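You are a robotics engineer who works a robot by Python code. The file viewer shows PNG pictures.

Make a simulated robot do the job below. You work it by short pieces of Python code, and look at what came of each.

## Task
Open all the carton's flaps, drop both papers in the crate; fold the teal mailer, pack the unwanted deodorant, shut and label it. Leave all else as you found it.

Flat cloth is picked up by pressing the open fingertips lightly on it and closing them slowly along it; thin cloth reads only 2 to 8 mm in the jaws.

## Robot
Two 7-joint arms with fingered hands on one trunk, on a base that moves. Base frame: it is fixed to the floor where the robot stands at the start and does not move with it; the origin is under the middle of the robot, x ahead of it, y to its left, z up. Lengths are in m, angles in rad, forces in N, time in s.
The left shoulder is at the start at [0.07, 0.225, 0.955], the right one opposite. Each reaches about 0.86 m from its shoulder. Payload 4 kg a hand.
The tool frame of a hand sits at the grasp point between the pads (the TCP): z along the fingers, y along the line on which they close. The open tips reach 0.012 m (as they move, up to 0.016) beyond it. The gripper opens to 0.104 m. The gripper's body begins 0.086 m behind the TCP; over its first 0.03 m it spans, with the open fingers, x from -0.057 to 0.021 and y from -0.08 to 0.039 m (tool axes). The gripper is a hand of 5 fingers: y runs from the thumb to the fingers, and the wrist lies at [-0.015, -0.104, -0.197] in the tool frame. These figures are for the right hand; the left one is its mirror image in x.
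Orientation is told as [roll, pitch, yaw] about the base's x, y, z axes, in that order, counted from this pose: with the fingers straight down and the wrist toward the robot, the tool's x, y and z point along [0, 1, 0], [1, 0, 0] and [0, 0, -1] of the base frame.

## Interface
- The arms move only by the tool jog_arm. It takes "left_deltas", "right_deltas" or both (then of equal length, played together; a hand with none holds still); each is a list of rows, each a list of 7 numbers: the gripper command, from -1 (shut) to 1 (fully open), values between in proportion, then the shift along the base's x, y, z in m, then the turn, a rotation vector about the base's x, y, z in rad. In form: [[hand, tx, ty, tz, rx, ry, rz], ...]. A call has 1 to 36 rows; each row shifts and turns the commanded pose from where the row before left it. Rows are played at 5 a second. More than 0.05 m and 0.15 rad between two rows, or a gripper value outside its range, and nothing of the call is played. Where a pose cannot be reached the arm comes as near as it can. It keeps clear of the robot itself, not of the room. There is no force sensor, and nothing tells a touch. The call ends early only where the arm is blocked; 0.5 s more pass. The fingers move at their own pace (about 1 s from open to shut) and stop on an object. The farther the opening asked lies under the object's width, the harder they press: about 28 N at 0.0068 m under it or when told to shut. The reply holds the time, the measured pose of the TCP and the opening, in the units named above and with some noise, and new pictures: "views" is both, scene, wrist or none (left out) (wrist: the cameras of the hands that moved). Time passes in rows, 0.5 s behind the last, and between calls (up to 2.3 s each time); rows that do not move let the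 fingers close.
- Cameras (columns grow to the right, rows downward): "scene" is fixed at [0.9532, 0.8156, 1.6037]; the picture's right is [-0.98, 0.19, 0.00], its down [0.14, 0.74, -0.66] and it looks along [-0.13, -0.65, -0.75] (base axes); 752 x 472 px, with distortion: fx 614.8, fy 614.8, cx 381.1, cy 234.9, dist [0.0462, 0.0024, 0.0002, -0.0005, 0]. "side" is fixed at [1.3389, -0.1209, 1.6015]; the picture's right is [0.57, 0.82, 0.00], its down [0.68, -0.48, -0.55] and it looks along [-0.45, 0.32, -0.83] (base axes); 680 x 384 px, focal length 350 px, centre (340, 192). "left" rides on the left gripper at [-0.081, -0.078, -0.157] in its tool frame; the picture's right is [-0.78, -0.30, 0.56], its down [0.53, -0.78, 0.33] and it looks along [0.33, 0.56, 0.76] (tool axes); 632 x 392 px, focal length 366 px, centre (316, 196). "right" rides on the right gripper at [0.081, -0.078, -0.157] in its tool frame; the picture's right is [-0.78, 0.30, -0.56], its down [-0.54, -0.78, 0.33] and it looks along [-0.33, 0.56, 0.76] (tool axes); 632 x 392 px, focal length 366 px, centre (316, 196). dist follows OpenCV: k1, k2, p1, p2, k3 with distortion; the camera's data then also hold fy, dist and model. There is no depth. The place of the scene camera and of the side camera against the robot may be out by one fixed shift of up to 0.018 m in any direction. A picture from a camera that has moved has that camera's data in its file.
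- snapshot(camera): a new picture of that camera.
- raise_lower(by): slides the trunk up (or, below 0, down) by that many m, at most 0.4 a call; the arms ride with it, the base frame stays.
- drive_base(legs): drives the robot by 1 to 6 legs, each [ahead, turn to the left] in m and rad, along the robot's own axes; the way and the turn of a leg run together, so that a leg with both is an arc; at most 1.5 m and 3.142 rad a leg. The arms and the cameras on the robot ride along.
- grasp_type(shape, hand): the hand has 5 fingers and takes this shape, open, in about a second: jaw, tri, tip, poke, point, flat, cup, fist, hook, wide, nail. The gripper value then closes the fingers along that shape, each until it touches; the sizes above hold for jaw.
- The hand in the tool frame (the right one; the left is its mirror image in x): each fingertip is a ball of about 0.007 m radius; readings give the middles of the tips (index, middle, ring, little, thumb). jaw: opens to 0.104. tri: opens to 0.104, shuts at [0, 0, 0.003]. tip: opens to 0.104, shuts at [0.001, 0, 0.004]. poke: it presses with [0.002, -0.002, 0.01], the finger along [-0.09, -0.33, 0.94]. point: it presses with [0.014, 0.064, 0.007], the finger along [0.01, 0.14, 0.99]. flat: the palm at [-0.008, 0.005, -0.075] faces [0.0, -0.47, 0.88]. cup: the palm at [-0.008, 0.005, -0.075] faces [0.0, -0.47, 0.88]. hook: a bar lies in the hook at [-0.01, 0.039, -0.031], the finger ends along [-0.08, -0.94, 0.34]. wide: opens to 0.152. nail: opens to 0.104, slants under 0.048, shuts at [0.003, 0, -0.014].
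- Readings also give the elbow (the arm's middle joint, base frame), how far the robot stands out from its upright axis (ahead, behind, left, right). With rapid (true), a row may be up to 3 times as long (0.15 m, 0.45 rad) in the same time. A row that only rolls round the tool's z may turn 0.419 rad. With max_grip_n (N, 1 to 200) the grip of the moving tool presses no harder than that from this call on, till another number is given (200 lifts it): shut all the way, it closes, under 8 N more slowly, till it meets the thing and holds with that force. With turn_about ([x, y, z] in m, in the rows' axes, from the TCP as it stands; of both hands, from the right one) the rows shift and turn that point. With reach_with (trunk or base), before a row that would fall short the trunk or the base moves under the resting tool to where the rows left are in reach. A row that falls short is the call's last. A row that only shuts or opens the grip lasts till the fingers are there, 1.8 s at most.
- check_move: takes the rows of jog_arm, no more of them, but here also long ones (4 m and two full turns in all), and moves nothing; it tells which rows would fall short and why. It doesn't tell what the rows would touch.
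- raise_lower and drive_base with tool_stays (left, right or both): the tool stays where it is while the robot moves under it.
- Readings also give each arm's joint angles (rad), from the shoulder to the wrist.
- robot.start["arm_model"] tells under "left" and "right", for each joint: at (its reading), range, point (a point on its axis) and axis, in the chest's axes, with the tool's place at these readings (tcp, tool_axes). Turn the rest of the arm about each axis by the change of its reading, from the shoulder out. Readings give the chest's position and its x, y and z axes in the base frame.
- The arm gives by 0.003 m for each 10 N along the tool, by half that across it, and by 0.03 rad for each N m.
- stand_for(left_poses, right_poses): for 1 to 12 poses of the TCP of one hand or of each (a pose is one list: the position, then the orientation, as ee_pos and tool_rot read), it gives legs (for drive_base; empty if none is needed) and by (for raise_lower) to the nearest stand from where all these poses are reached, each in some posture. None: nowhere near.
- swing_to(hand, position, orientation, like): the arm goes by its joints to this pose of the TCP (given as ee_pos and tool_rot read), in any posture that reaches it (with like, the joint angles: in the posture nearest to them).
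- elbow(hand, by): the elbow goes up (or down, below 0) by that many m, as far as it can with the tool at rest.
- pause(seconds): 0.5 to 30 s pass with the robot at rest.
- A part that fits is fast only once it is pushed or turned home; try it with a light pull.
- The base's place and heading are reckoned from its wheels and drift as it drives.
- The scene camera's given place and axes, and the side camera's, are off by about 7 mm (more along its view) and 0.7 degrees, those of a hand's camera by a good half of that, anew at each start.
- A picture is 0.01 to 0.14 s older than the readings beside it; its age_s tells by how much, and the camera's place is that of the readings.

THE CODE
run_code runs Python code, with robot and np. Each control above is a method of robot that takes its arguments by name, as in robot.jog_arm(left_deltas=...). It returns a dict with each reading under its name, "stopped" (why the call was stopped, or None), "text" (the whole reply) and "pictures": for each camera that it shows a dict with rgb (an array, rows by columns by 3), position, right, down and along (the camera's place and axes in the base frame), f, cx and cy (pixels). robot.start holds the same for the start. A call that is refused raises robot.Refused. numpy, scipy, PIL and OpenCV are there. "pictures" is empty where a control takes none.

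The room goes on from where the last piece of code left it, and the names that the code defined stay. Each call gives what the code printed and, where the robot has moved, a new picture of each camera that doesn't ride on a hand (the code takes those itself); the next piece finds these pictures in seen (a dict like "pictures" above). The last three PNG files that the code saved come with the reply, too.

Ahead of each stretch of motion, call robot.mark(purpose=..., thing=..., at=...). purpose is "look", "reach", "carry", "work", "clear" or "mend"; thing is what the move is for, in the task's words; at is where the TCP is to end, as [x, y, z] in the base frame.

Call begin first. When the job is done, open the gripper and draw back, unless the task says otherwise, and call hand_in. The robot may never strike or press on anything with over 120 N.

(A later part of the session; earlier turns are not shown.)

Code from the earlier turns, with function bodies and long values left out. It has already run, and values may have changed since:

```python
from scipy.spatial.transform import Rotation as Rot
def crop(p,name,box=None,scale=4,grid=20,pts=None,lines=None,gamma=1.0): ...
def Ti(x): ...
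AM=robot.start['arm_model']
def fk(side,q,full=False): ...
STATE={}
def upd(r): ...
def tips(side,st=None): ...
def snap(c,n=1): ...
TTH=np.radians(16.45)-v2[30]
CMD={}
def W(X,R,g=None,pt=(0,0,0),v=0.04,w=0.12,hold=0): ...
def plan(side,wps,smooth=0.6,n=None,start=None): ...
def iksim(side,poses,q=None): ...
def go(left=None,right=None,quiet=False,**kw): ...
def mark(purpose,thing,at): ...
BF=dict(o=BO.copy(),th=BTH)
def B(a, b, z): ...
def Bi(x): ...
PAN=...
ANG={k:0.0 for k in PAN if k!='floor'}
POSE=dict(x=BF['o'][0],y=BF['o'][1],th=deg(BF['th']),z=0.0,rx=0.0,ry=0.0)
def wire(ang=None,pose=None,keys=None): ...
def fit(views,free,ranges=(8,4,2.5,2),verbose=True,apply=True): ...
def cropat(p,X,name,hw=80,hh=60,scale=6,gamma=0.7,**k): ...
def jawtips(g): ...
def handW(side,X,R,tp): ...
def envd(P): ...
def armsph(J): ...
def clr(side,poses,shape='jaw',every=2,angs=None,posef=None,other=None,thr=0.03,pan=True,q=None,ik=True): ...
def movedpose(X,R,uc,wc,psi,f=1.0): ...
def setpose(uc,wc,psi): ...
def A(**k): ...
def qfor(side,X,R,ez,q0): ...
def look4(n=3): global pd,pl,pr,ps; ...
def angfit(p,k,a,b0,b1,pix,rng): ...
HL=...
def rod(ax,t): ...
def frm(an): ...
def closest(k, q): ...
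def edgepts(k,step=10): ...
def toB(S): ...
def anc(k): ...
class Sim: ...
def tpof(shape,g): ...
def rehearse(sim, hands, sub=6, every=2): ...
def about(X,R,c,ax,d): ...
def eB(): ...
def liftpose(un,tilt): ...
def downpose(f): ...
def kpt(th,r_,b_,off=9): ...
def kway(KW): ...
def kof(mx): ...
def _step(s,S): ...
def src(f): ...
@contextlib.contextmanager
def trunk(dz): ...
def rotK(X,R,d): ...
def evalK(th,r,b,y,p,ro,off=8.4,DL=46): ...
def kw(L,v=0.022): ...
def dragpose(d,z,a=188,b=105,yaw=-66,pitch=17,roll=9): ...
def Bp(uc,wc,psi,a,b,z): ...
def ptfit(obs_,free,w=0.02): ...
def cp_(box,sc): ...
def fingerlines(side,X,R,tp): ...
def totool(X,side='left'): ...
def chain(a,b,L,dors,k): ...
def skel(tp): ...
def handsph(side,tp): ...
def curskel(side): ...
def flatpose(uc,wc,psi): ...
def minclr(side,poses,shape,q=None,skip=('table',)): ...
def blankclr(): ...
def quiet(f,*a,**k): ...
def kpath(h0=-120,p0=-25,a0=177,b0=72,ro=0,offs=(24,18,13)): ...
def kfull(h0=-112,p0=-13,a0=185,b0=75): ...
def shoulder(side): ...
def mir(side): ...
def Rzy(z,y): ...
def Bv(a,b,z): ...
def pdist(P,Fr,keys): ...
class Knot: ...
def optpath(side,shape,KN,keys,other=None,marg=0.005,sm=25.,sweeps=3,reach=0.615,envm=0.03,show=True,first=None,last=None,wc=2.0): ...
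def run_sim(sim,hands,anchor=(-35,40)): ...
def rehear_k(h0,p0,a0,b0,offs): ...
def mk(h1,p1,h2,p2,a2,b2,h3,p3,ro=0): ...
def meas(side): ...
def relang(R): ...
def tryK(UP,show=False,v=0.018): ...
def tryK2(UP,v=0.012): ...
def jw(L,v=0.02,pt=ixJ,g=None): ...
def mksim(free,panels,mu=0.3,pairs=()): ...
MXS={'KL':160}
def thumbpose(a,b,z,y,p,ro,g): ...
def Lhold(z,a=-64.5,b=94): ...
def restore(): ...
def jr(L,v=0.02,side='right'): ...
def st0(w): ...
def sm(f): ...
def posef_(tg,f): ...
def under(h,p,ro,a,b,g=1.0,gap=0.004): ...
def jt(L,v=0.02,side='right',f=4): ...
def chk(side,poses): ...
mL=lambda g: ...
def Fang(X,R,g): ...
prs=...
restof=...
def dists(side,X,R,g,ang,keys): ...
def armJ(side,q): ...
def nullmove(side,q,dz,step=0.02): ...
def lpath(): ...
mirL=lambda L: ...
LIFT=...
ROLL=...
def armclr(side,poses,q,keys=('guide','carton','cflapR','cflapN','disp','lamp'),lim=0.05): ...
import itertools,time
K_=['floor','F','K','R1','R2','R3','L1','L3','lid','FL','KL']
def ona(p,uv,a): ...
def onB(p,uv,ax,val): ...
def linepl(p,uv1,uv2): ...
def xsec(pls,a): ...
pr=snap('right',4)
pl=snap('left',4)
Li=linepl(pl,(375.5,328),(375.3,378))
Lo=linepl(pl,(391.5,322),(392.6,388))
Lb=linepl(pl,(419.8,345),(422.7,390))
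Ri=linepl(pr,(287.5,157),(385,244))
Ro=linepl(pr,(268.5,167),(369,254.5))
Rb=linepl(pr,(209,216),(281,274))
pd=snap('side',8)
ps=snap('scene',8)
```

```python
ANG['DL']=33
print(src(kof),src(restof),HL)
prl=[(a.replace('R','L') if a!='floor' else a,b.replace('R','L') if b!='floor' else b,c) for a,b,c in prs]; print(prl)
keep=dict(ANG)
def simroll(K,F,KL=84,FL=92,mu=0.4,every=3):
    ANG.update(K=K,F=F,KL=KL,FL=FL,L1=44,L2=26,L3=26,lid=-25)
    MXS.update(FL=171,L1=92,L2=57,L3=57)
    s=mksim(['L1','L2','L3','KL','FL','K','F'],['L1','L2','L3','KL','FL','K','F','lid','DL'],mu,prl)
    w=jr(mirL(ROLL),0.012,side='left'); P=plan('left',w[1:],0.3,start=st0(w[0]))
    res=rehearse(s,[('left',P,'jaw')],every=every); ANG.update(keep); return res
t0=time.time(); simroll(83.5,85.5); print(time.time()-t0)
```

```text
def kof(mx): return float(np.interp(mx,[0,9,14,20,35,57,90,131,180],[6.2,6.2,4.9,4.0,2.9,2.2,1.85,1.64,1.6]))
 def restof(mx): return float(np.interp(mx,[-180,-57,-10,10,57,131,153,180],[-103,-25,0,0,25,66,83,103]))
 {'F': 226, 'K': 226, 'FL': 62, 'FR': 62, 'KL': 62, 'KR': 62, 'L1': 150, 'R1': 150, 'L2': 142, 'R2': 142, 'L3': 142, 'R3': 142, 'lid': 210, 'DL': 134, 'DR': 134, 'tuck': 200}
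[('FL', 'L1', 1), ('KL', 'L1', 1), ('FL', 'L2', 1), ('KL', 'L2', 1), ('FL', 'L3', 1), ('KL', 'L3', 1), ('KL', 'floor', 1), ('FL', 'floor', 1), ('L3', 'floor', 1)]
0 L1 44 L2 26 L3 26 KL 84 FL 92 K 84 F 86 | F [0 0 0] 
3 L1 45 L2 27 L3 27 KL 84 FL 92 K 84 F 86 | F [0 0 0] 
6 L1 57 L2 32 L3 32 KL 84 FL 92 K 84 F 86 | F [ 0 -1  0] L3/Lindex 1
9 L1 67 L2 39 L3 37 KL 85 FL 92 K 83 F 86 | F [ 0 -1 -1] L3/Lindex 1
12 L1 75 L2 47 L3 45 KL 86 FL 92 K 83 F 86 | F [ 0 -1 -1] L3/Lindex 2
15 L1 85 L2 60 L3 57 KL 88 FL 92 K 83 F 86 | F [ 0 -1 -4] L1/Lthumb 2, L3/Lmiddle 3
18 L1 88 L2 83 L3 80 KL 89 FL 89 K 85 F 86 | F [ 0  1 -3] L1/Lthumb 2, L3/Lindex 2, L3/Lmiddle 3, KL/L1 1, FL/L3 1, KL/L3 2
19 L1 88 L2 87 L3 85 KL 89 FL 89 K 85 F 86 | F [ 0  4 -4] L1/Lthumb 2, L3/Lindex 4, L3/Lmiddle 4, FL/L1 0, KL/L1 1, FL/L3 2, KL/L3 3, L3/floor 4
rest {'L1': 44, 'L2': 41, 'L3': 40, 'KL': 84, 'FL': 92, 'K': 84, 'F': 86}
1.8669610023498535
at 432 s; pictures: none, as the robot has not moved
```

```python
for a in ((83,84,84,92,0.7),(82,85,84,96,0.7),(83.5,85,84,99,0.5)):
    print(a); simroll(*a,every=6)
flatpose(0.41,0.065,-10)
for yaw in (90,80,70):
  for g in (1.0,0.75):
    for pit in (0,):
      for roll in (0,):
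        w=jt([(-10,-95,9.9,yaw,pit,roll,g)])[0]; X,R,g_=st0(w)
        tp=np.array([Bi(X+R@t) for t in jawtips(g)]).round(0)
        print(yaw,g,tp.tolist(),dists('right',X,R,g,A(lid=13),['R3','R2','F','K','lid']), iksim('right',[(X,R,g)])[0][0].round(2))
restore()
```

```text
(83, 84, 84, 92, 0.7)
0 L1 44 L2 26 L3 26 KL 84 FL 92 K 83 F 84 | F [0 0 0] 
6 L1 58 L2 32 L3 31 KL 84 FL 92 K 83 F 84 | F [ 0 -1  0] L3/Lindex 1
12 L1 78 L2 45 L3 44 KL 87 FL 92 K 83 F 84 | F [ 0 -1 -1] L3/Lindex 2
18 L1 88 L2 84 L3 79 KL 89 FL 89 K 84 F 85 | F [ 1  1 -5] L1/Lthumb 2, L3/Lindex 2, L3/Lmiddle 3, KL/L1 1, FL/L3 2, KL/L3 2
19 L1 88 L2 88 L3 83 KL 89 FL 89 K 84 F 85 | F [ 1  5 -8] L1/Lthumb 3, L3/Lindex 5, L3/Lmiddle 5, FL/L1 1, KL/L1 1, KL/L2 1, FL/L3 3, KL/L3 2, L3/floor 5
rest {'L1': 44, 'L2': 42, 'L3': 39, 'KL': 84, 'FL': 92, 'K': 83, 'F': 84}
(82, 85, 84, 96, 0.7)
0 L1 44 L2 26 L3 26 KL 84 FL 96 K 82 F 85 | F [0 0 0] 
6 L1 58 L2 32 L3 31 KL 84 FL 96 K 82 F 85 | F [ 0 -1  0] L3/Lindex 1
12 L1 78 L2 45 L3 44 KL 87 FL 96 K 82 F 85 | F [ 0 -1 -1] L3/Lindex 2
18 L1 88 L2 83 L3 80 KL 89 FL 89 K 83 F 87 | F [ 1  1 -5] L1/Lthumb 3, L3/Lindex 2, L3/Lmiddle 3, KL/L1 1, KL/L2 1, FL/L3 1, KL/L3 2
19 L1 88 L2 87 L3 84 KL 89 FL 89 K 84 F 87 | F [ 1  5 -8] L1/Lthumb 3, L3/Lindex 5, L3/Lmiddle 5, FL/L1 0, KL/L1 1, KL/L2 1, FL/L3 2, KL/L3 2, L3/floor 4
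rest {'L1': 44, 'L2': 42, 'L3': 40, 'KL': 84, 'FL': 96, 'K': 82, 'F': 85}
(83.5, 85, 84, 99, 0.5)
0 L1 44 L2 26 L3 26 KL 84 FL 99 K 84 F 85 | F [0 0 0] 
6 L1 58 L2 32 L3 31 KL 84 FL 99 K 84 F 85 | F [ 0 -1  0] L3/Lindex 1
12 L1 76 L2 46 L3 45 KL 87 FL 99 K 83 F 85 | F [ 0 -1 -1] L3/Lindex 2
18 L1 88 L2 83 L3 80 KL 89 FL 89 K 85 F 88 | F [ 0  1 -4] L1/Lthumb 2, L3/Lindex 2, L3/Lmiddle 3, KL/L1 1, FL/L3 2, KL/L3 2
19 L1 88 L2 87 L3 84 KL 89 FL 89 K 85 F 88 | F [ 0  5 -6] L1/Lthumb 3, L3/Lindex 4, L3/Lmiddle 4, KL/L1 1, FL/L3 2, KL/L3 3, L3/floor 4
rest {'L1': 44, 'L2': 42, 'L3': 40, 'KL': 84, 'FL': 99, 'K': 84, 'F': 85}
90 1.0 [[-16.0, 24.0, 9.0], [1.0, 24.0, 8.0], [18.0, 25.0, 12.0], [33.0, 22.0, 31.0], [-10.0, -95.0, 10.0]] {'R3': (np.float64(4.7), 'thumbM'), 'R2': (np.float64(10.4), 'thumbP'), 'F': (np.float64(47.4), 'thumbP'), 'K': (np.float64(35.3), 'littleP'), 'lid': (np.float64(24.9), 'wrist')} [ 0.74  0.64 -0.86  0.97  1.63 -1.3  -1.63]
90 0.75 [[-16.0, 11.0, 9.0], [1.0, 11.0, 8.0], [18.0, 12.0, 12.0], [33.0, 10.0, 30.0], [-10.0, -95.0, 10.0]] {'R3': (np.float64(0.6), 'thumbM'), 'R2': (np.float64(3.9), 'thumbP'), 'F': (np.float64(47.5), 'thumbP'), 'K': (np.float64(35.4), 'littleP'), 'lid': (np.float64(27.4), 'wrist')} [ 0.74  0.64 -0.85  0.96  1.64 -1.31 -1.64]
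80 1.0 [[5.0, 23.0, 9.0], [21.0, 20.0, 8.0], [38.0, 18.0, 12.0], [53.0, 13.0, 31.0], [-10.0, -95.0, 10.0]] {'R3': (np.float64(5.2), 'thumbM'), 'R2': (np.float64(11.4), 'thumbP'), 'F': (np.float64(50.0), 'thumbP'), 'K': (np.float64(16.1), 'little'), 'lid': (np.float64(16.3), 'palm')} [ 0.7   0.66 -0.83  1.02  1.62 -1.2  -1.47]
80 0.75 [[2.0, 10.0, 9.0], [19.0, 7.0, 8.0], [36.0, 6.0, 12.0], [50.0, 1.0, 30.0], [-10.0, -95.0, 10.0]] {'R3': (np.float64(1.1), 'thumbM'), 'R2': (np.float64(5.0), 'thumbP'), 'F': (np.float64(48.9), 'thumbP'), 'K': (np.float64(18.2), 'littleM'), 'lid': (np.float64(17.4), 'palm')} [ 0.7   0.66 -0.82  1.01  1.62 -1.2  -1.49]
70 1.0 [[25.0, 19.0, 9.0], [41.0, 13.0, 8.0], [57.0, 8.0, 12.0], [70.0, 0.0, 31.0], [-10.0, -95.0, 10.0]] {'R3': (np.float64(5.6), 'thumbM'), 'R2': (np.float64(12.1), 'thumbP'), 'F': (np.float64(51.8), 'thumbP'), 'K': (np.float64(-1.6), 'little'), 'lid': (np.float64(3.9), 'littleP')} [ 0.67  0.67 -0.8   1.06  1.58 -1.1  -1.31]
70 0.75 [[21.0, 7.0, 9.0], [37.0, 1.0, 8.0], [53.0, -4.0, 12.0], [66.0, -11.0, 30.0], [-10.0, -95.0, 10.0]] {'R3': (np.float64(1.8), 'thumbM'), 'R2': (np.float64(6.0), 'thumbP'), 'F': (np.float64(49.5), 'thumbP'), 'K': (np.float64(2.4), 'littleM'), 'lid': (np.float64(5.9), 'littleP')} [ 0.67  0.68 -0.8   1.06  1.59 -1.1  -1.32]
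at 432 s; pictures: none, as the robot has not moved
```

```python
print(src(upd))
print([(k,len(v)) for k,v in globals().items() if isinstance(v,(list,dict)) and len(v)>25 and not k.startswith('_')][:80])
r=robot.check_move(left_deltas=[[1,0,0.02,0,0,0,0]]); print(r.keys())
print(robot.start['left_joint angles'],robot.start['right_joint angles'])
```

```text
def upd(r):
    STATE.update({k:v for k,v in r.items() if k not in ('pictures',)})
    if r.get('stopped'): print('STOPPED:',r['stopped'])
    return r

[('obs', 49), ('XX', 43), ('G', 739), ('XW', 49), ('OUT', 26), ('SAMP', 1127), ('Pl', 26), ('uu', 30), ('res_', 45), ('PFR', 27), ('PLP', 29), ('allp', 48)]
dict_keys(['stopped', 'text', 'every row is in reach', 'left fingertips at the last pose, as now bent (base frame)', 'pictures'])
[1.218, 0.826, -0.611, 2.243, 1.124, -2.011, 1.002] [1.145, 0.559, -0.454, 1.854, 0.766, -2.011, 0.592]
at 432 s; pictures: scene, side
```

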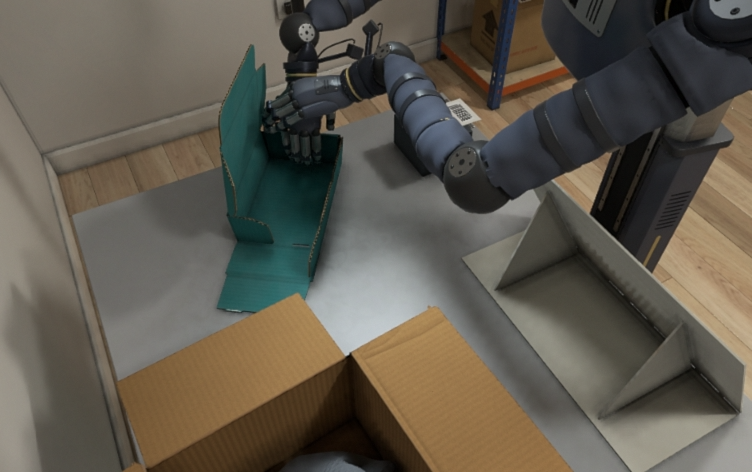

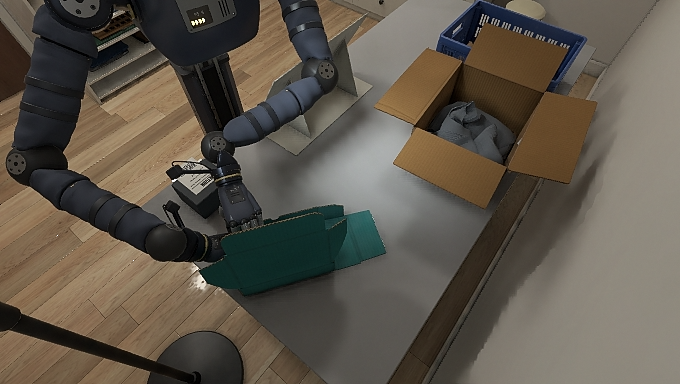

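```python
HIST=[]
_upd0=upd
def upd(r):
    _upd0(r); HIST.append({k:STATE.get(k) for k in ('time_s','left_joint angles','right_joint angles')}); return r
def nullvec(side,q):
    tcp,Rt,pts,axs=fk(side,q,True); J=np.r_[np.cross(axs,tcp-pts).T,0.3*axs.T]; return np.linalg.svd(J)[2][-1],J
def nullopt(side,q,grad,it=300):
    q=np.array(q,float); tcp0,Rt0,_,_=fk(side,q,True); lim=np.array(AM[side]['range'])
    for k in range(it):
        tcp,Rt,pts,axs=fk(side,q,True); n,J=nullvec(side,q); gn=grad(q)@n
        e=np.r_[tcp0-tcp,0.3*Rot.from_matrix(Rt0@Rt.T).as_rotvec()]
        st=np.clip(-gn*1.0,-0.03,0.03); q=np.clip(q+st*n+np.linalg.pinv(J)@e,lim[:,0],lim[:,1])
        if abs(st)<2e-4: break
    return q
smp=[('left',[0.958,0.161,-1.564,1.477,0.442,-1.098,1.091]),('left',[0.866,-0.136,-1.567,1.377,-0.138,-1.255,1.703]),('right',[0.503,0.836,-0.827,1.501,1.478,-1.018,-1.059])]
for side,q in smp:
    lim=np.array(AM[side]['range']); mid=lim.mean(1); hw=(lim[:,1]-lim[:,0])/2
    print(side,q,'n',nullvec(side,np.array(q))[0].round(2))
    for nm,gr in (('mid/hw2',lambda q:(q-mid)/hw**2*4),('mid/hw',lambda q:(q-mid)/hw),('mid',lambda q:(q-mid)*0.5),('at',lambda q:(q-np.array(AM[side]['at']))*0.5),('cub',lambda q:((q-mid)/hw)**3/hw*4)):
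        print('  ',nm,nullopt(side,q,gr).round(2))
```

```text
left [0.958, 0.161, -1.564, 1.477, 0.442, -1.098, 1.091] n [ 0.48  0.   -0.62 -0.    0.29  0.21  0.51]
   mid/hw2 [ 0.63  0.09 -1.13  1.48  0.22 -1.21  0.73]
   mid/hw [ 0.49  0.01 -0.94  1.48  0.1  -1.24  0.55]
   mid [ 0.37 -0.11 -0.75  1.48 -0.02 -1.25  0.36]
   at [ 0.78  0.14 -1.34  1.48  0.33 -1.17  0.9 ]
   cub [ 0.77  0.14 -1.31  1.48  0.32 -1.17  0.89]
left [0.866, -0.136, -1.567, 1.377, -0.138, -1.255, 1.703] n [ 0.48  0.   -0.55  0.    0.42 -0.07  0.53]
   mid/hw2 [ 0.42 -0.25 -1.06  1.38 -0.52 -1.1   1.21]
   mid/hw [ 0.28 -0.35 -0.89  1.38 -0.64 -1.    1.04]
   mid [ 0.14 -0.4  -0.71  1.38 -0.75 -0.88  0.85]
   at [ 0.82 -0.14 -1.51  1.38 -0.18 -1.25  1.65]
   cub [ 0.6  -0.18 -1.26  1.38 -0.37 -1.18  1.41]
right [0.503, 0.836, -0.827, 1.501, 1.478, -1.018, -1.059] n [ 0.4   0.25 -0.71 -0.    0.37  0.38  0.04]
   mid/hw2 [ 0.52  0.85 -0.86  1.5   1.5  -1.   -1.06]
   mid/hw [ 0.44  0.79 -0.71  1.5   1.42 -1.08 -1.07]
   mid [ 0.37  0.72 -0.56  1.5   1.33 -1.17 -1.09]
   at [ 0.29  0.61 -0.37  1.5   1.2  -1.31 -1.13]
   cub [ 0.51  0.84 -0.83  1.5   1.48 -1.01 -1.06]
at 432 s; pictures: none, as the robot has not moved
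```

```python
def cubgrad(side):
    lim=np.array(AM[side]['range']); mid=lim.mean(1); hw=(lim[:,1]-lim[:,0])/2
    return lambda q:((q-mid)/hw)**3/hw*4
def armclr2(side,poses,q=None,keys=('guide','carton','cflapR','cflapN','disp','lamp'),lim=0.05,verbose=False):
    q=np.array(STATE[side+'_joint angles'] if q is None else q,float); best={}; emax=0
    for i,(X,R,g) in enumerate(poses):
        q,J,e=iksim(side,[(X,R,g)],q)[0]; q,J,e=iksim(side,[(X,R,g)],q)[0]
        if e<0.001: q=nullopt(side,q,cubgrad(side)); J=armJ(side,q)
        emax=max(emax,e)
        S,L=handW(side,X,R,jawtips(g)); A_=armsph(J); S=np.r_[S,A_]; L=np.r_[L,['arm']*len(A_)]; D=envd(S[:,:3])
        if verbose: print(i,q.round(2),'elbow',Ti(J[3]).round(2),'wrist',Ti(J[5]).round(2),{k:int(1000*(D[k]-S[:,3]).min()) for k in keys if (D[k]-S[:,3]).min()<lim})
        for k in keys:
            d=D[k]-S[:,3]; j=d.argmin()
            if d[j]<best.get(k,(9,))[0]: best[k]=(d[j],str(L[j]),i)
    return ' '.join('%s/%s@%d:%d'%(k,v[1],v[2],v[0]*1000) for k,v in best.items() if v[0]<lim),round(emax,4),q
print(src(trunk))
flatpose(0.41,0.065,-10)
FL2=[(-92,165,45,-15,10,0,.6),(-70,162,36,-15,10,0,.6),(-46,153,36,-16,8,0,.6),(-27,122,36,-18,5,0,.7),(-31,88,36,-20,4,0,.7),(-46,72,33,-20,4,0,.4),(-58,64,30,-20,4,0,-.25)]
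for nm,w in (('FL',jr(FL2,side='left')),('lift',jt(mirL(LIFT),side='left')),('roll',jr(mirL(ROLL),side='left'))):
    print(nm); armclr2('left',[tuple(st0(x)) for x in w],verbose=True,lim=0.08)
restore()
```

```text
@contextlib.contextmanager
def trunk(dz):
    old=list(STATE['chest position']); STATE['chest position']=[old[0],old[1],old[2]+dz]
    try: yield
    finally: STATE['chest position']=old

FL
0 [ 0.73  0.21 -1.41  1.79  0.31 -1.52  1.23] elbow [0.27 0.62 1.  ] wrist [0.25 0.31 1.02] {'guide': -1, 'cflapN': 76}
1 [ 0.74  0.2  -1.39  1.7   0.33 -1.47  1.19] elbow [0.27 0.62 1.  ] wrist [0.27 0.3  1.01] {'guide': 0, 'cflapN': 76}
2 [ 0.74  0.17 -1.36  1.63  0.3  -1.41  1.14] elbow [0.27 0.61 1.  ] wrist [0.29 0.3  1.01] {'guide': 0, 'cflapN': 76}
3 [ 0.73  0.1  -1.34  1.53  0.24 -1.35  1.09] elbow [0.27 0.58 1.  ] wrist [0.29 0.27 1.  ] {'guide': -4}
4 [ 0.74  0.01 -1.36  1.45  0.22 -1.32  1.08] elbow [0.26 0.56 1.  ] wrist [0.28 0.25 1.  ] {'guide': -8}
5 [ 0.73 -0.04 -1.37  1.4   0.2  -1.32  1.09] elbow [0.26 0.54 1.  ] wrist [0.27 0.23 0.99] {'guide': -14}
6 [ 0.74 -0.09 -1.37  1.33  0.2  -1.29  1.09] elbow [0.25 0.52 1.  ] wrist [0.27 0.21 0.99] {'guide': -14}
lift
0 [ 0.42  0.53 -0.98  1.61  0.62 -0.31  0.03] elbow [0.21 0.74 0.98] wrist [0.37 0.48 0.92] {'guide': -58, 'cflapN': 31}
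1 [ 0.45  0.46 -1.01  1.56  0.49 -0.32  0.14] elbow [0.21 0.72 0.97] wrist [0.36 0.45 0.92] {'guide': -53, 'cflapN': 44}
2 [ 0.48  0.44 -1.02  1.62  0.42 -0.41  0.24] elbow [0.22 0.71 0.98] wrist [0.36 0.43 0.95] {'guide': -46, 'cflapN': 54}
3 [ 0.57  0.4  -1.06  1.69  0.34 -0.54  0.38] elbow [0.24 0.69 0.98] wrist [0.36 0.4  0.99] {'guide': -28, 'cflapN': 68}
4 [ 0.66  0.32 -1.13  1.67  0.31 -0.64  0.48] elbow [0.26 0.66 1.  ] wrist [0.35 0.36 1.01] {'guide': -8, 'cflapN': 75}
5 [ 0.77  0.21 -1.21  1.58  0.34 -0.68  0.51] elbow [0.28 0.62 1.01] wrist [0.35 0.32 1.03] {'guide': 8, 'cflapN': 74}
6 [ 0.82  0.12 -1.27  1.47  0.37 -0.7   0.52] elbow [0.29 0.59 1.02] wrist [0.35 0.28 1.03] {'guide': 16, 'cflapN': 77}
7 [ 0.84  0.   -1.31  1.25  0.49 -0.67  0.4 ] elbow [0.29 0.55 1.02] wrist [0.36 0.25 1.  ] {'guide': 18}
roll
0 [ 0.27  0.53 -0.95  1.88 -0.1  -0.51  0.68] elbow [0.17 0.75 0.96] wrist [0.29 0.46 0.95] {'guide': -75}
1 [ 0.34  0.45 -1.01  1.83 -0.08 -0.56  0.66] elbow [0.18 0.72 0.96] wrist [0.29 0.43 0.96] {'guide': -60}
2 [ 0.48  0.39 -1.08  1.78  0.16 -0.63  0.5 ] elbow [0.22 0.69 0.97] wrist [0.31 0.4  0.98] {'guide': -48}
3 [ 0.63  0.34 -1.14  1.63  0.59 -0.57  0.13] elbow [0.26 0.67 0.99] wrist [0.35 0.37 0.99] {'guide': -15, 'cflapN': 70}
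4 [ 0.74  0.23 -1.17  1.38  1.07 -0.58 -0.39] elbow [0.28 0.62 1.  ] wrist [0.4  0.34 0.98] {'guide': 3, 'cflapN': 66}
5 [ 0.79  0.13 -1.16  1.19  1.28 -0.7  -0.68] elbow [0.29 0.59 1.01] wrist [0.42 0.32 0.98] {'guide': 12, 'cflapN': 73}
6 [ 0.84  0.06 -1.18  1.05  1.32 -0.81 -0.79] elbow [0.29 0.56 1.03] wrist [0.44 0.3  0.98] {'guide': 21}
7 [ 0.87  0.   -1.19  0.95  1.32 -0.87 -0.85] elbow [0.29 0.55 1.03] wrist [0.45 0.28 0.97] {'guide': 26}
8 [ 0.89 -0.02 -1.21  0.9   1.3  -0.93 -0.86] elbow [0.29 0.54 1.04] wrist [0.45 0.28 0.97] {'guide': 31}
at 432 s; pictures: none, as the robot has not moved
```

```python
def dbgrad(side,thr=0.605):
    lim=np.array(AM[side]['range']); mid=lim.mean(1); hw=(lim[:,1]-lim[:,0])/2
    def g(q):
        x=(q-mid)/hw; return np.sign(x)*np.maximum(np.abs(x)-thr,0)*hw
    return g
_iksim0=iksim
def iksim(side,poses,q=None,rate=0.3):
    q=np.array(STATE[side+'_joint angles'] if q is None else q,float); gr=dbgrad(side); out=[]
    for P_ in poses:
        q=_iksim0(side,[P_],q)[0][0]
        n,J=nullvec(side,q); q=q-np.clip(rate*(gr(q)@n),-0.1,0.1)*n
        o=_iksim0(side,[P_],q)[0]; q=o[0]; out.append(o)
    return out
for side,q in smp: print(q,nullopt(side,q,dbgrad(side)).round(2))
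def seqclr(side,segs,q=None,s=None,lim=0.06,show=False):
    q=np.array(STATE[side+'_joint angles'] if q is None else q,float); s=s or CMD[side]; txt=[]
    for nm,w in segs:
        P=plan(side,w,0.3,start=s); r=armclr(side,P,q,lim=lim); txt.append('%s[%s%s q4 %.2f]'%(nm,r[0],' IK%.3f'%r[1] if r[1]>0.001 else '',r[2][3])); q=r[2]; s=P[-1]
        if show: print(nm,q.round(2),Ti(armJ(side,q)[3]).round(3))
    return ' '.join(txt)
for dz in (0,0.06,0.12):
  for bp in ((0.41,0.065,-10),(0.40,0.08,-5),(0.39,0.07,-18)):
    flatpose(*bp)
    with trunk(dz):
        t=seqclr('left',[('to',jr([(-60,60,120,-10,10,0,.6),(-95,165,100,-15,10,0,.6)],side='left')),('FL',jr(FL2,side='left')),('up',jr([(-50,80,120,-20,0,0,.3),(-20,200,130,-45,-20,0,.1)],side='left')),('lift',jt(mirL(LIFT),side='left')),('back',jr([(-20,130,170,-50,-25,0,.3)],side='left')),('roll',jr(mirL(ROLL),side='left'))])
        o=iksim('right',[tuple(st0(jt([(-22,-93,9.9,y,0,0,1)])[0])) for y in (88,75)])
        print(dz,bp,t,'R',[(round(x[0][3],2),round(x[2],3)) for x in o])
restore()
```

```text
[0.958, 0.161, -1.564, 1.477, 0.442, -1.098, 1.091] [ 0.95  0.16 -1.55  1.48  0.44 -1.1   1.08]
[0.866, -0.136, -1.567, 1.377, -0.138, -1.255, 1.703] [ 0.85 -0.14 -1.55  1.38 -0.15 -1.25  1.69]
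[0.503, 0.836, -0.827, 1.501, 1.478, -1.018, -1.059] [ 0.5   0.84 -0.83  1.5   1.48 -1.02 -1.06]
0 (0.41, 0.065, -10) to[guide/arm@0:15 q4 1.90] FL[guide/arm@11:33 q4 1.33] up[guide/arm@0:34 q4 1.92] lift[guide/arm@5:14 cflapN/arm@4:26 q4 1.25] back[guide/arm@8:57 q4 1.88] roll[guide/arm@5:-20 q4 0.90] R [(np.float64(1.06), np.float64(0.0)), (np.float64(1.11), np.float64(0.0))]
0 (0.4, 0.08, -5) to[guide/arm@0:14 q4 1.96] FL[guide/arm@11:30 q4 1.39] up[guide/arm@0:31 q4 2.05] lift[guide/arm@5:9 cflapN/arm@4:49 q4 1.37] back[guide/arm@8:49 q4 2.00] roll[guide/arm@6:-19 q4 1.11] R [(np.float64(1.08), np.float64(0.0)), (np.float64(1.13), np.float64(0.0))]
0 (0.39, 0.07, -18) to[guide/arm@0:16 q4 1.94] FL[guide/arm@11:31 q4 1.42] up[guide/arm@0:32 q4 1.85] lift[guide/arm@6:36 cflapN/arm@5:14 q4 1.27] back[ q4 1.84] roll[guide/arm@6:-21 cflapN/arm@5:57 q4 0.83] R [(np.float64(1.27), np.float64(0.0)), (np.float64(1.31), np.float64(0.0))]
0.06 (0.41, 0.065, -10) to[guide/arm@0:28 q4 1.78] FL[guide/arm@11:37 q4 1.15] up[guide/arm@0:39 q4 1.78] lift[guide/arm@5:11 cflapN/arm@4:37 q4 1.07] back[ q4 1.75] roll[guide/arm@5:-31 q4 0.60] R [(np.float64(0.8), np.float64(0.0)), (np.float64(0.87), np.float64(0.0))]
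0.06 (0.4, 0.08, -5) to[guide/arm@0:27 q4 1.84] FL[guide/arm@2:21 q4 1.21] up[guide/arm@0:28 q4 1.90] lift[guide/arm@5:3 q4 1.20] back[ q4 1.86] roll[guide/arm@6:-26 q4 0.89] R [(np.float64(0.84), np.float64(0.0)), (np.float64(0.9), np.float64(0.0))]
0.06 (0.39, 0.07, -18) to[guide/arm@0:29 q4 1.82] FL[guide/arm@11:41 q4 1.24] up[guide/arm@0:43 q4 1.70] lift[guide/arm@6:47 cflapN/arm@4:24 q4 1.09] back[ q4 1.70] roll[guide/arm@6:-24 q4 0.49] R [(np.float64(1.05), np.float64(0.0)), (np.float64(1.11), np.float64(0.0))]
0.12 (0.41, 0.065, -10) to[guide/arm@0:40 q4 1.63] FL[guide/arm@11:38 q4 0.89] up[guide/arm@0:40 q4 1.59] lift[guide/arm@5:3 cflapN/arm@4:52 q4 0.80] back[ q4 1.58] roll[guide/arm@5:-26 IK0.014 q4 0.19] R [(np.float64(0.23), np.float64(0.0)), (np.float64(0.44), np.float64(0.0))]
0.12 (0.4, 0.08, -5) to[guide/arm@0:39 q4 1.69] FL[guide/arm@3:17 q4 0.97] up[guide/arm@0:27 q4 1.71] lift[guide/arm@5:-17 q4 0.96] back[ q4 1.69] roll[guide/arm@6:-28 q4 0.50] R [(np.float64(0.36), np.float64(0.0)), (np.float64(0.5), np.float64(0.0))]
0.12 (0.39, 0.07, -18) to[guide/arm@0:40 q4 1.67] FL[guide/arm@11:37 q4 1.00] up[guide/arm@0:39 q4 1.52] lift[guide/arm@6:48 cflapN/arm@4:36 q4 0.83] back[ q4 1.53] roll[guide/arm@6:-5 IK0.020 q4 0.22] R [(np.float64(0.74), np.float64(0.0)), (np.float64(0.81), np.float64(0.0))]
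at 432 s; pictures: none, as the robot has not moved
```

```python
def mkLIFT(y,p,ro=0):
    return [(-22,280,32,y,p,ro,.1),(-22,246,27,y,p,ro,.1),(-22,227,56,y,p,ro,.1),(-22,195,95,y,p,ro,.1),(-24,160,115,y,p,ro,.1),(-26,115,124,y,max(p,-24),ro,.1),(-28,86,114,y,max(p,-21),ro,.1),(-28,70,88,y,max(p,-17),ro,.1)]
def mkROLL(y,p,ro=0):
    return [(-19,208,108,y,p,ro,.5),(-19,168,108,y,p,ro,.6),(-18,130,117,y,p,ro,.6),(-18,95,113,min(y,-60),max(p,-23),0,.45),(-18,68,92,min(y,-72),max(p,-20),0,.2),(-18,62,70,min(y,-80),max(p,-15),0,.05),(-18,66,50,-85,-9,0,-.1),(-18,81,31,-88,-4,0,-.43),(-18,96,23,-90,0,0,-.73)]
qs=np.array([0.9,0.2,-1.56,1.7,0.3,-1.2,1.2])
for bp in ((0.41,0.065,-10),(0.41,0.065,-2),(0.43,0.06,-5)):
  flatpose(*bp); print(bp,'R',iksim('right',[tuple(st0(jt([(-22,-93,9.9,88,0,0,1)])[0]))])[0][0][3].round(2))
  s0=st0(jr([(-50,80,120,-20,0,0,.3)],side='left')[0]); q0=iksim('left',[tuple(s0)]*6,qs)[-1][0]
  for y in (-55,-70,-85):
    for p in (-12,-22):
        print('  ',y,p,seqclr('left',[('lift',jt([(-22,250,130,y,p,0,.1)]+mkLIFT(y,p),side='left')),('roll',jr([(-20,130,165,y,p,0,.3)]+mkROLL(y,p),side='left'))],q=q0,s=s0))
restore()
```

```text
(0.41, 0.065, -10) R 1.06
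   -55 -12 lift[guide/arm@15:58 cflapN/arm@14:53 q4 1.27] roll[ q4 0.90]
   -55 -22 lift[guide/arm@15:44 cflapN/arm@14:30 q4 1.32] roll[guide/arm@15:45 q4 0.90]
   -70 -12 lift[cflapN/arm@14:56 q4 1.18] roll[ q4 0.90]
   -70 -22 lift[cflapN/arm@14:47 q4 1.23] roll[ q4 0.90]
   -85 -12 lift[guide/arm@16:57 cflapR/wrist@15:51 cflapN/arm@15:49 q4 1.06] roll[ q4 0.90]
   -85 -22 lift[cflapR/wrist@15:29 q4 1.09] roll[cflapR/wrist@12:57 q4 0.90]
(0.41, 0.065, -2) R 0.94
   -55 -12 lift[guide/arm@15:44 cflapN/arm@14:59 q4 1.31] roll[guide/arm@14:54 q4 1.06]
   -55 -22 lift[guide/arm@15:27 cflapN/arm@14:49 q4 1.36] roll[guide/arm@13:33 q4 1.06]
   -70 -12 lift[guide/arm@0:54 cflapN/arm@14:55 q4 1.26] roll[ q4 1.06]
   -70 -22 lift[guide/arm@15:50 cflapN/arm@14:35 q4 1.31] roll[guide/arm@18:48 q4 1.06]
   -85 -12 lift[guide/arm@0:54 cflapN/arm@15:56 q4 1.16] roll[ q4 1.06]
   -85 -22 lift[guide/arm@0:53 cflapN/arm@15:48 q4 1.20] roll[ q4 1.06]
(0.43, 0.06, -5) R 0.84
   -55 -12 lift[guide/arm@15:53 cflapN/arm@14:54 q4 1.21] roll[ q4 0.88]
   -55 -22 lift[guide/arm@15:36 cflapN/arm@14:34 q4 1.26] roll[guide/arm@14:42 q4 0.88]
   -70 -12 lift[cflapN/arm@14:59 q4 1.14] roll[ q4 0.88]
   -70 -22 lift[cflapN/arm@14:39 q4 1.19] roll[guide/arm@18:56 q4 0.88]
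   -85 -12 lift[cflapN/arm@15:54 q4 1.01] roll[ q4 0.88]
   -85 -22 lift[cflapR/wrist@15:43 q4 1.05] roll[ q4 0.88]
at 432 s; pictures: none, as the robot has not moved
```

```python
TG=(0.41,0.065,-10)
X0,R0r,_=CMD['right']; X1,R1r=movedpose(X0,R0r,*TG)
PRc=[(X0,R0r,g) for g in (-0.75,-0.92,-0.92)]
PRm=plan('right',[W(X1,R1r,g=-0.92,v=0.012,w=0.05)],0.7,start=PRc[-1]); PR=PRc+PRm
w1=jt([(-75,-70,118,14,-19,-12,0.9,0.02)],side='left',f=4)
flatpose(*TG); w2=jr([(-12,60,175,-8,-12,-3,0.5,0.025),(-5,88,172,-15,-10,0,0.3,0.015)],side='left'); restore()
PL=plan('left',w1+w2,0.6); print(len(PL),len(PR))
n=max(len(PL),len(PR)); fr=[0]*3+[np.linalg.norm(p[0]-X0)/np.linalg.norm(X1-X0) for p in PRm]; fr+=[1]*(n-len(fr))
pf=[posef_(TG,f) for f in fr]
PLx=PL+[PL[-1]]*(n-len(PL))
OO=[handW('right',*PR[min(i,len(PR)-1)][:2],jawtips(-0.85))[0] for i in range(n)]
clr('left',PLx,every=1,other=OO,posef=pf,thr=0.04); clr('right',PR,every=3,pan=False,thr=0.05); chk('left',PL); chk('right',PR);
# box vs surroundings at the target
flatpose(*TG); print([np.round(Ti(B(a,b,0))[:2],3).tolist() for a,b in ((-74,-116),(74,-116),(-74,116),(74,116),(0,260))]); restore()
```

```text
9 16
0 [0.371 0.091 0.866] q [ 0.86 -0.12 -1.57  1.39 -0.14 -1.25  1.7 ] | guide/arm 14, other/thumb 11
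1 [0.372 0.1   0.872] q [ 0.88 -0.09 -1.56  1.44 -0.12 -1.27  1.67] | guide/arm 19, other/thumb 11
2 [0.374 0.114 0.882] q [ 0.9  -0.05 -1.55  1.51 -0.08 -1.28  1.63] | guide/arm 27, other/thumb 17
3 [0.373 0.127 0.894] q [ 0.92 -0.03 -1.54  1.57 -0.01 -1.35  1.57] | guide/arm 34, other/thumb 32
4 [0.37  0.139 0.908] q [ 0.96 -0.05 -1.51  1.6   0.08 -1.48  1.51] | 
5 [0.372 0.152 0.917] q [ 0.99 -0.04 -1.49  1.62  0.15 -1.54  1.46] | 
6 [0.379 0.165 0.918] q [ 1.02  0.   -1.49  1.65  0.2  -1.52  1.41] | 
7 [0.385 0.173 0.918] q [ 1.04  0.04 -1.49  1.67  0.24 -1.5   1.37] | 
8 [0.386 0.175 0.918] q [ 1.05  0.04 -1.5   1.67  0.25 -1.49  1.37] | 
9 [0.386 0.175 0.918] q [ 1.05  0.04 -1.51  1.67  0.25 -1.49  1.38] | 
10 [0.386 0.175 0.918] q [ 1.06  0.05 -1.51  1.67  0.26 -1.49  1.38] | 
11 [0.386 0.175 0.918] q [ 1.06  0.05 -1.52  1.67  0.26 -1.49  1.39] | 
12 [0.386 0.175 0.918] q [ 1.07  0.05 -1.53  1.67  0.27 -1.48  1.4 ] | 
13 [0.386 0.175 0.918] q [ 1.08  0.05 -1.53  1.67  0.27 -1.48  1.4 ] | 
14 [0.386 0.175 0.918] q [ 1.08  0.05 -1.54  1.67  0.28 -1.48  1.41] | 
15 [0.386 0.175 0.918] q [ 1.09  0.05 -1.55  1.67  0.28 -1.48  1.42] | 
0 [0.345 0.076 0.771] q [ 0.51  0.83 -0.83  1.49  1.48 -1.02 -1.06] | 
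3 [0.346 0.075 0.771] q [ 0.51  0.83 -0.83  1.49  1.48 -1.02 -1.07] | 
6 [0.352 0.046 0.771] q [ 0.56  0.81 -0.82  1.35  1.57 -1.13 -1.28] | 
9 [0.359 0.011 0.771] q [ 0.64  0.77 -0.82  1.17  1.63 -1.26 -1.52] | 
12 [ 0.367 -0.024  0.771] q [ 0.75  0.73 -0.86  0.95  1.66 -1.38 -1.76] | 
15 [ 0.371 -0.043  0.771] q [ 0.83  0.69 -0.91  0.8   1.69 -1.44 -1.9 ] | 
every row is in reach
left fingertips at the last pose, as now bent (base frame): [[0.966, -0.038, 0.927], [0.97, -0.021, 0.926], [0.972, -0.005, 0.93], [0.968, 0.012, 0.948], [0.852, -0.015, 0.909]]
every row is in reach
right fingertips at the last pose, as now bent (base frame): [[0.946, -0.218, 0.766], [0.962, -0.214, 0.766], [0.979, -0.209, 0.77], [0.992, -0.204, 0.782], [0.961, -0.253, 0.768]]
[[0.317, -0.036], [0.463, -0.062], [0.357, 0.192], [0.503, 0.166], [0.455, 0.321]]
at 432 s; pictures: scene, side
```

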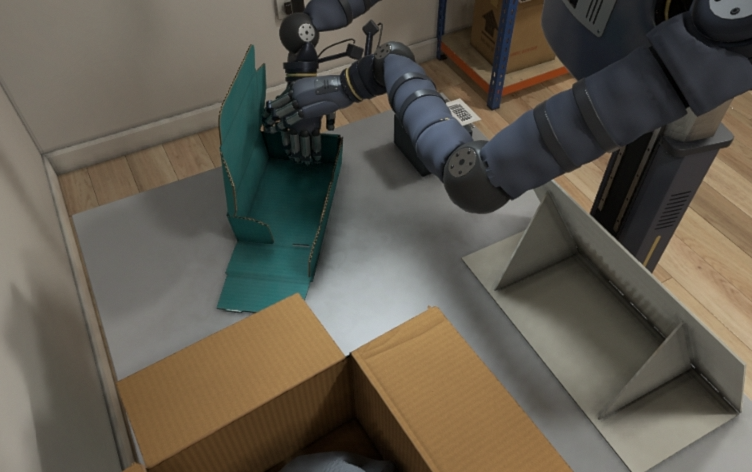

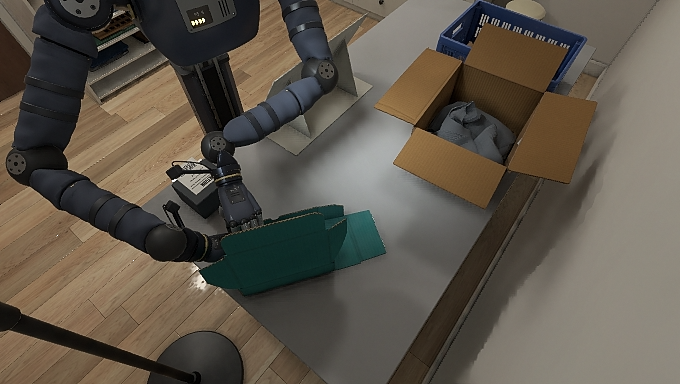

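```python
mark('carry','teal mailer: turn it for the left side',X1)
go(left=PL,right=PR)
flatpose(*TG); look4(3)
fit([ps,pd],['x','y','th','K','F','lid'],ranges=(8,4,2.5,2))
print('psi',POSE['th']-np.degrees(TTH))
for s in ('left','right'): print(s,relang(CMD[s][1]),np.round([Bi(t) for t in tips(s)],1).tolist())
cropat(ps,B(0,0,40),'c.png',110,130,4,lines=wire(keys=K_))
crop(pr,'b.png',None,scale=2,grid=0,lines=wire(keys=K_),gamma=0.6)
crop(pl,'a.png',None,scale=2,grid=0,lines=wire(keys=K_),gamma=0.6)
```

```text
left at T [0.3853 0.1722 0.9186] err mm [ 0.2 -3.   0.4] rot err [0.001 0.003 0.   ] gap 0.0678 elbow [0.324 0.549 1.073] q [1.03, 0.031, -1.482, 1.667, 0.239, -1.501, 1.353]
right at T [ 0.3685 -0.0411  0.7721] err mm [-2.7  1.1  0.8] rot err [ 0.008  0.005 -0.01 ] gap 0.009 elbow [ 0.099 -0.056  1.065] q [0.787, 0.682, -0.827, 0.813, 1.632, -1.468, -1.885]
t 435.4 chest z 1.241
n {'floor': 47, 'F': 68, 'K': 109, 'FL': 25, 'KL': 10, 'KR': 14, 'L1': 28, 'R1': 27, 'R2': 12, 'L3': 74, 'lid': 42, 'DL': 1, 'DR': 55, 'tuck': 39, 'FR': 4} med res 0.27
{'x': 0.9625, 'y': -0.1183, 'th': 7.5, 'K': 84.8, 'F': 86.8, 'lid': 12.3} centre T [0.4079 0.0669 0.    ]
psi -9.152048813291199
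left [-15.8 -10.    0. ] [[-0.4, 83.2, 172.0], [3.3, 99.7, 171.7], [8.0, 114.9, 176.2], [10.2, 129.9, 187.9], [-77.8, 112.0, 158.4]]
right [97.1  2.   0. ] [[-29.5, -102.5, 17.9], [-11.2, -101.9, 19.8], [5.3, -101.5, 22.3], [20.1, -98.9, 34.7], [-22.1, -120.8, 19.5]]
at 435 s; pictures: scene, side, c.png, b.png, a.png
```

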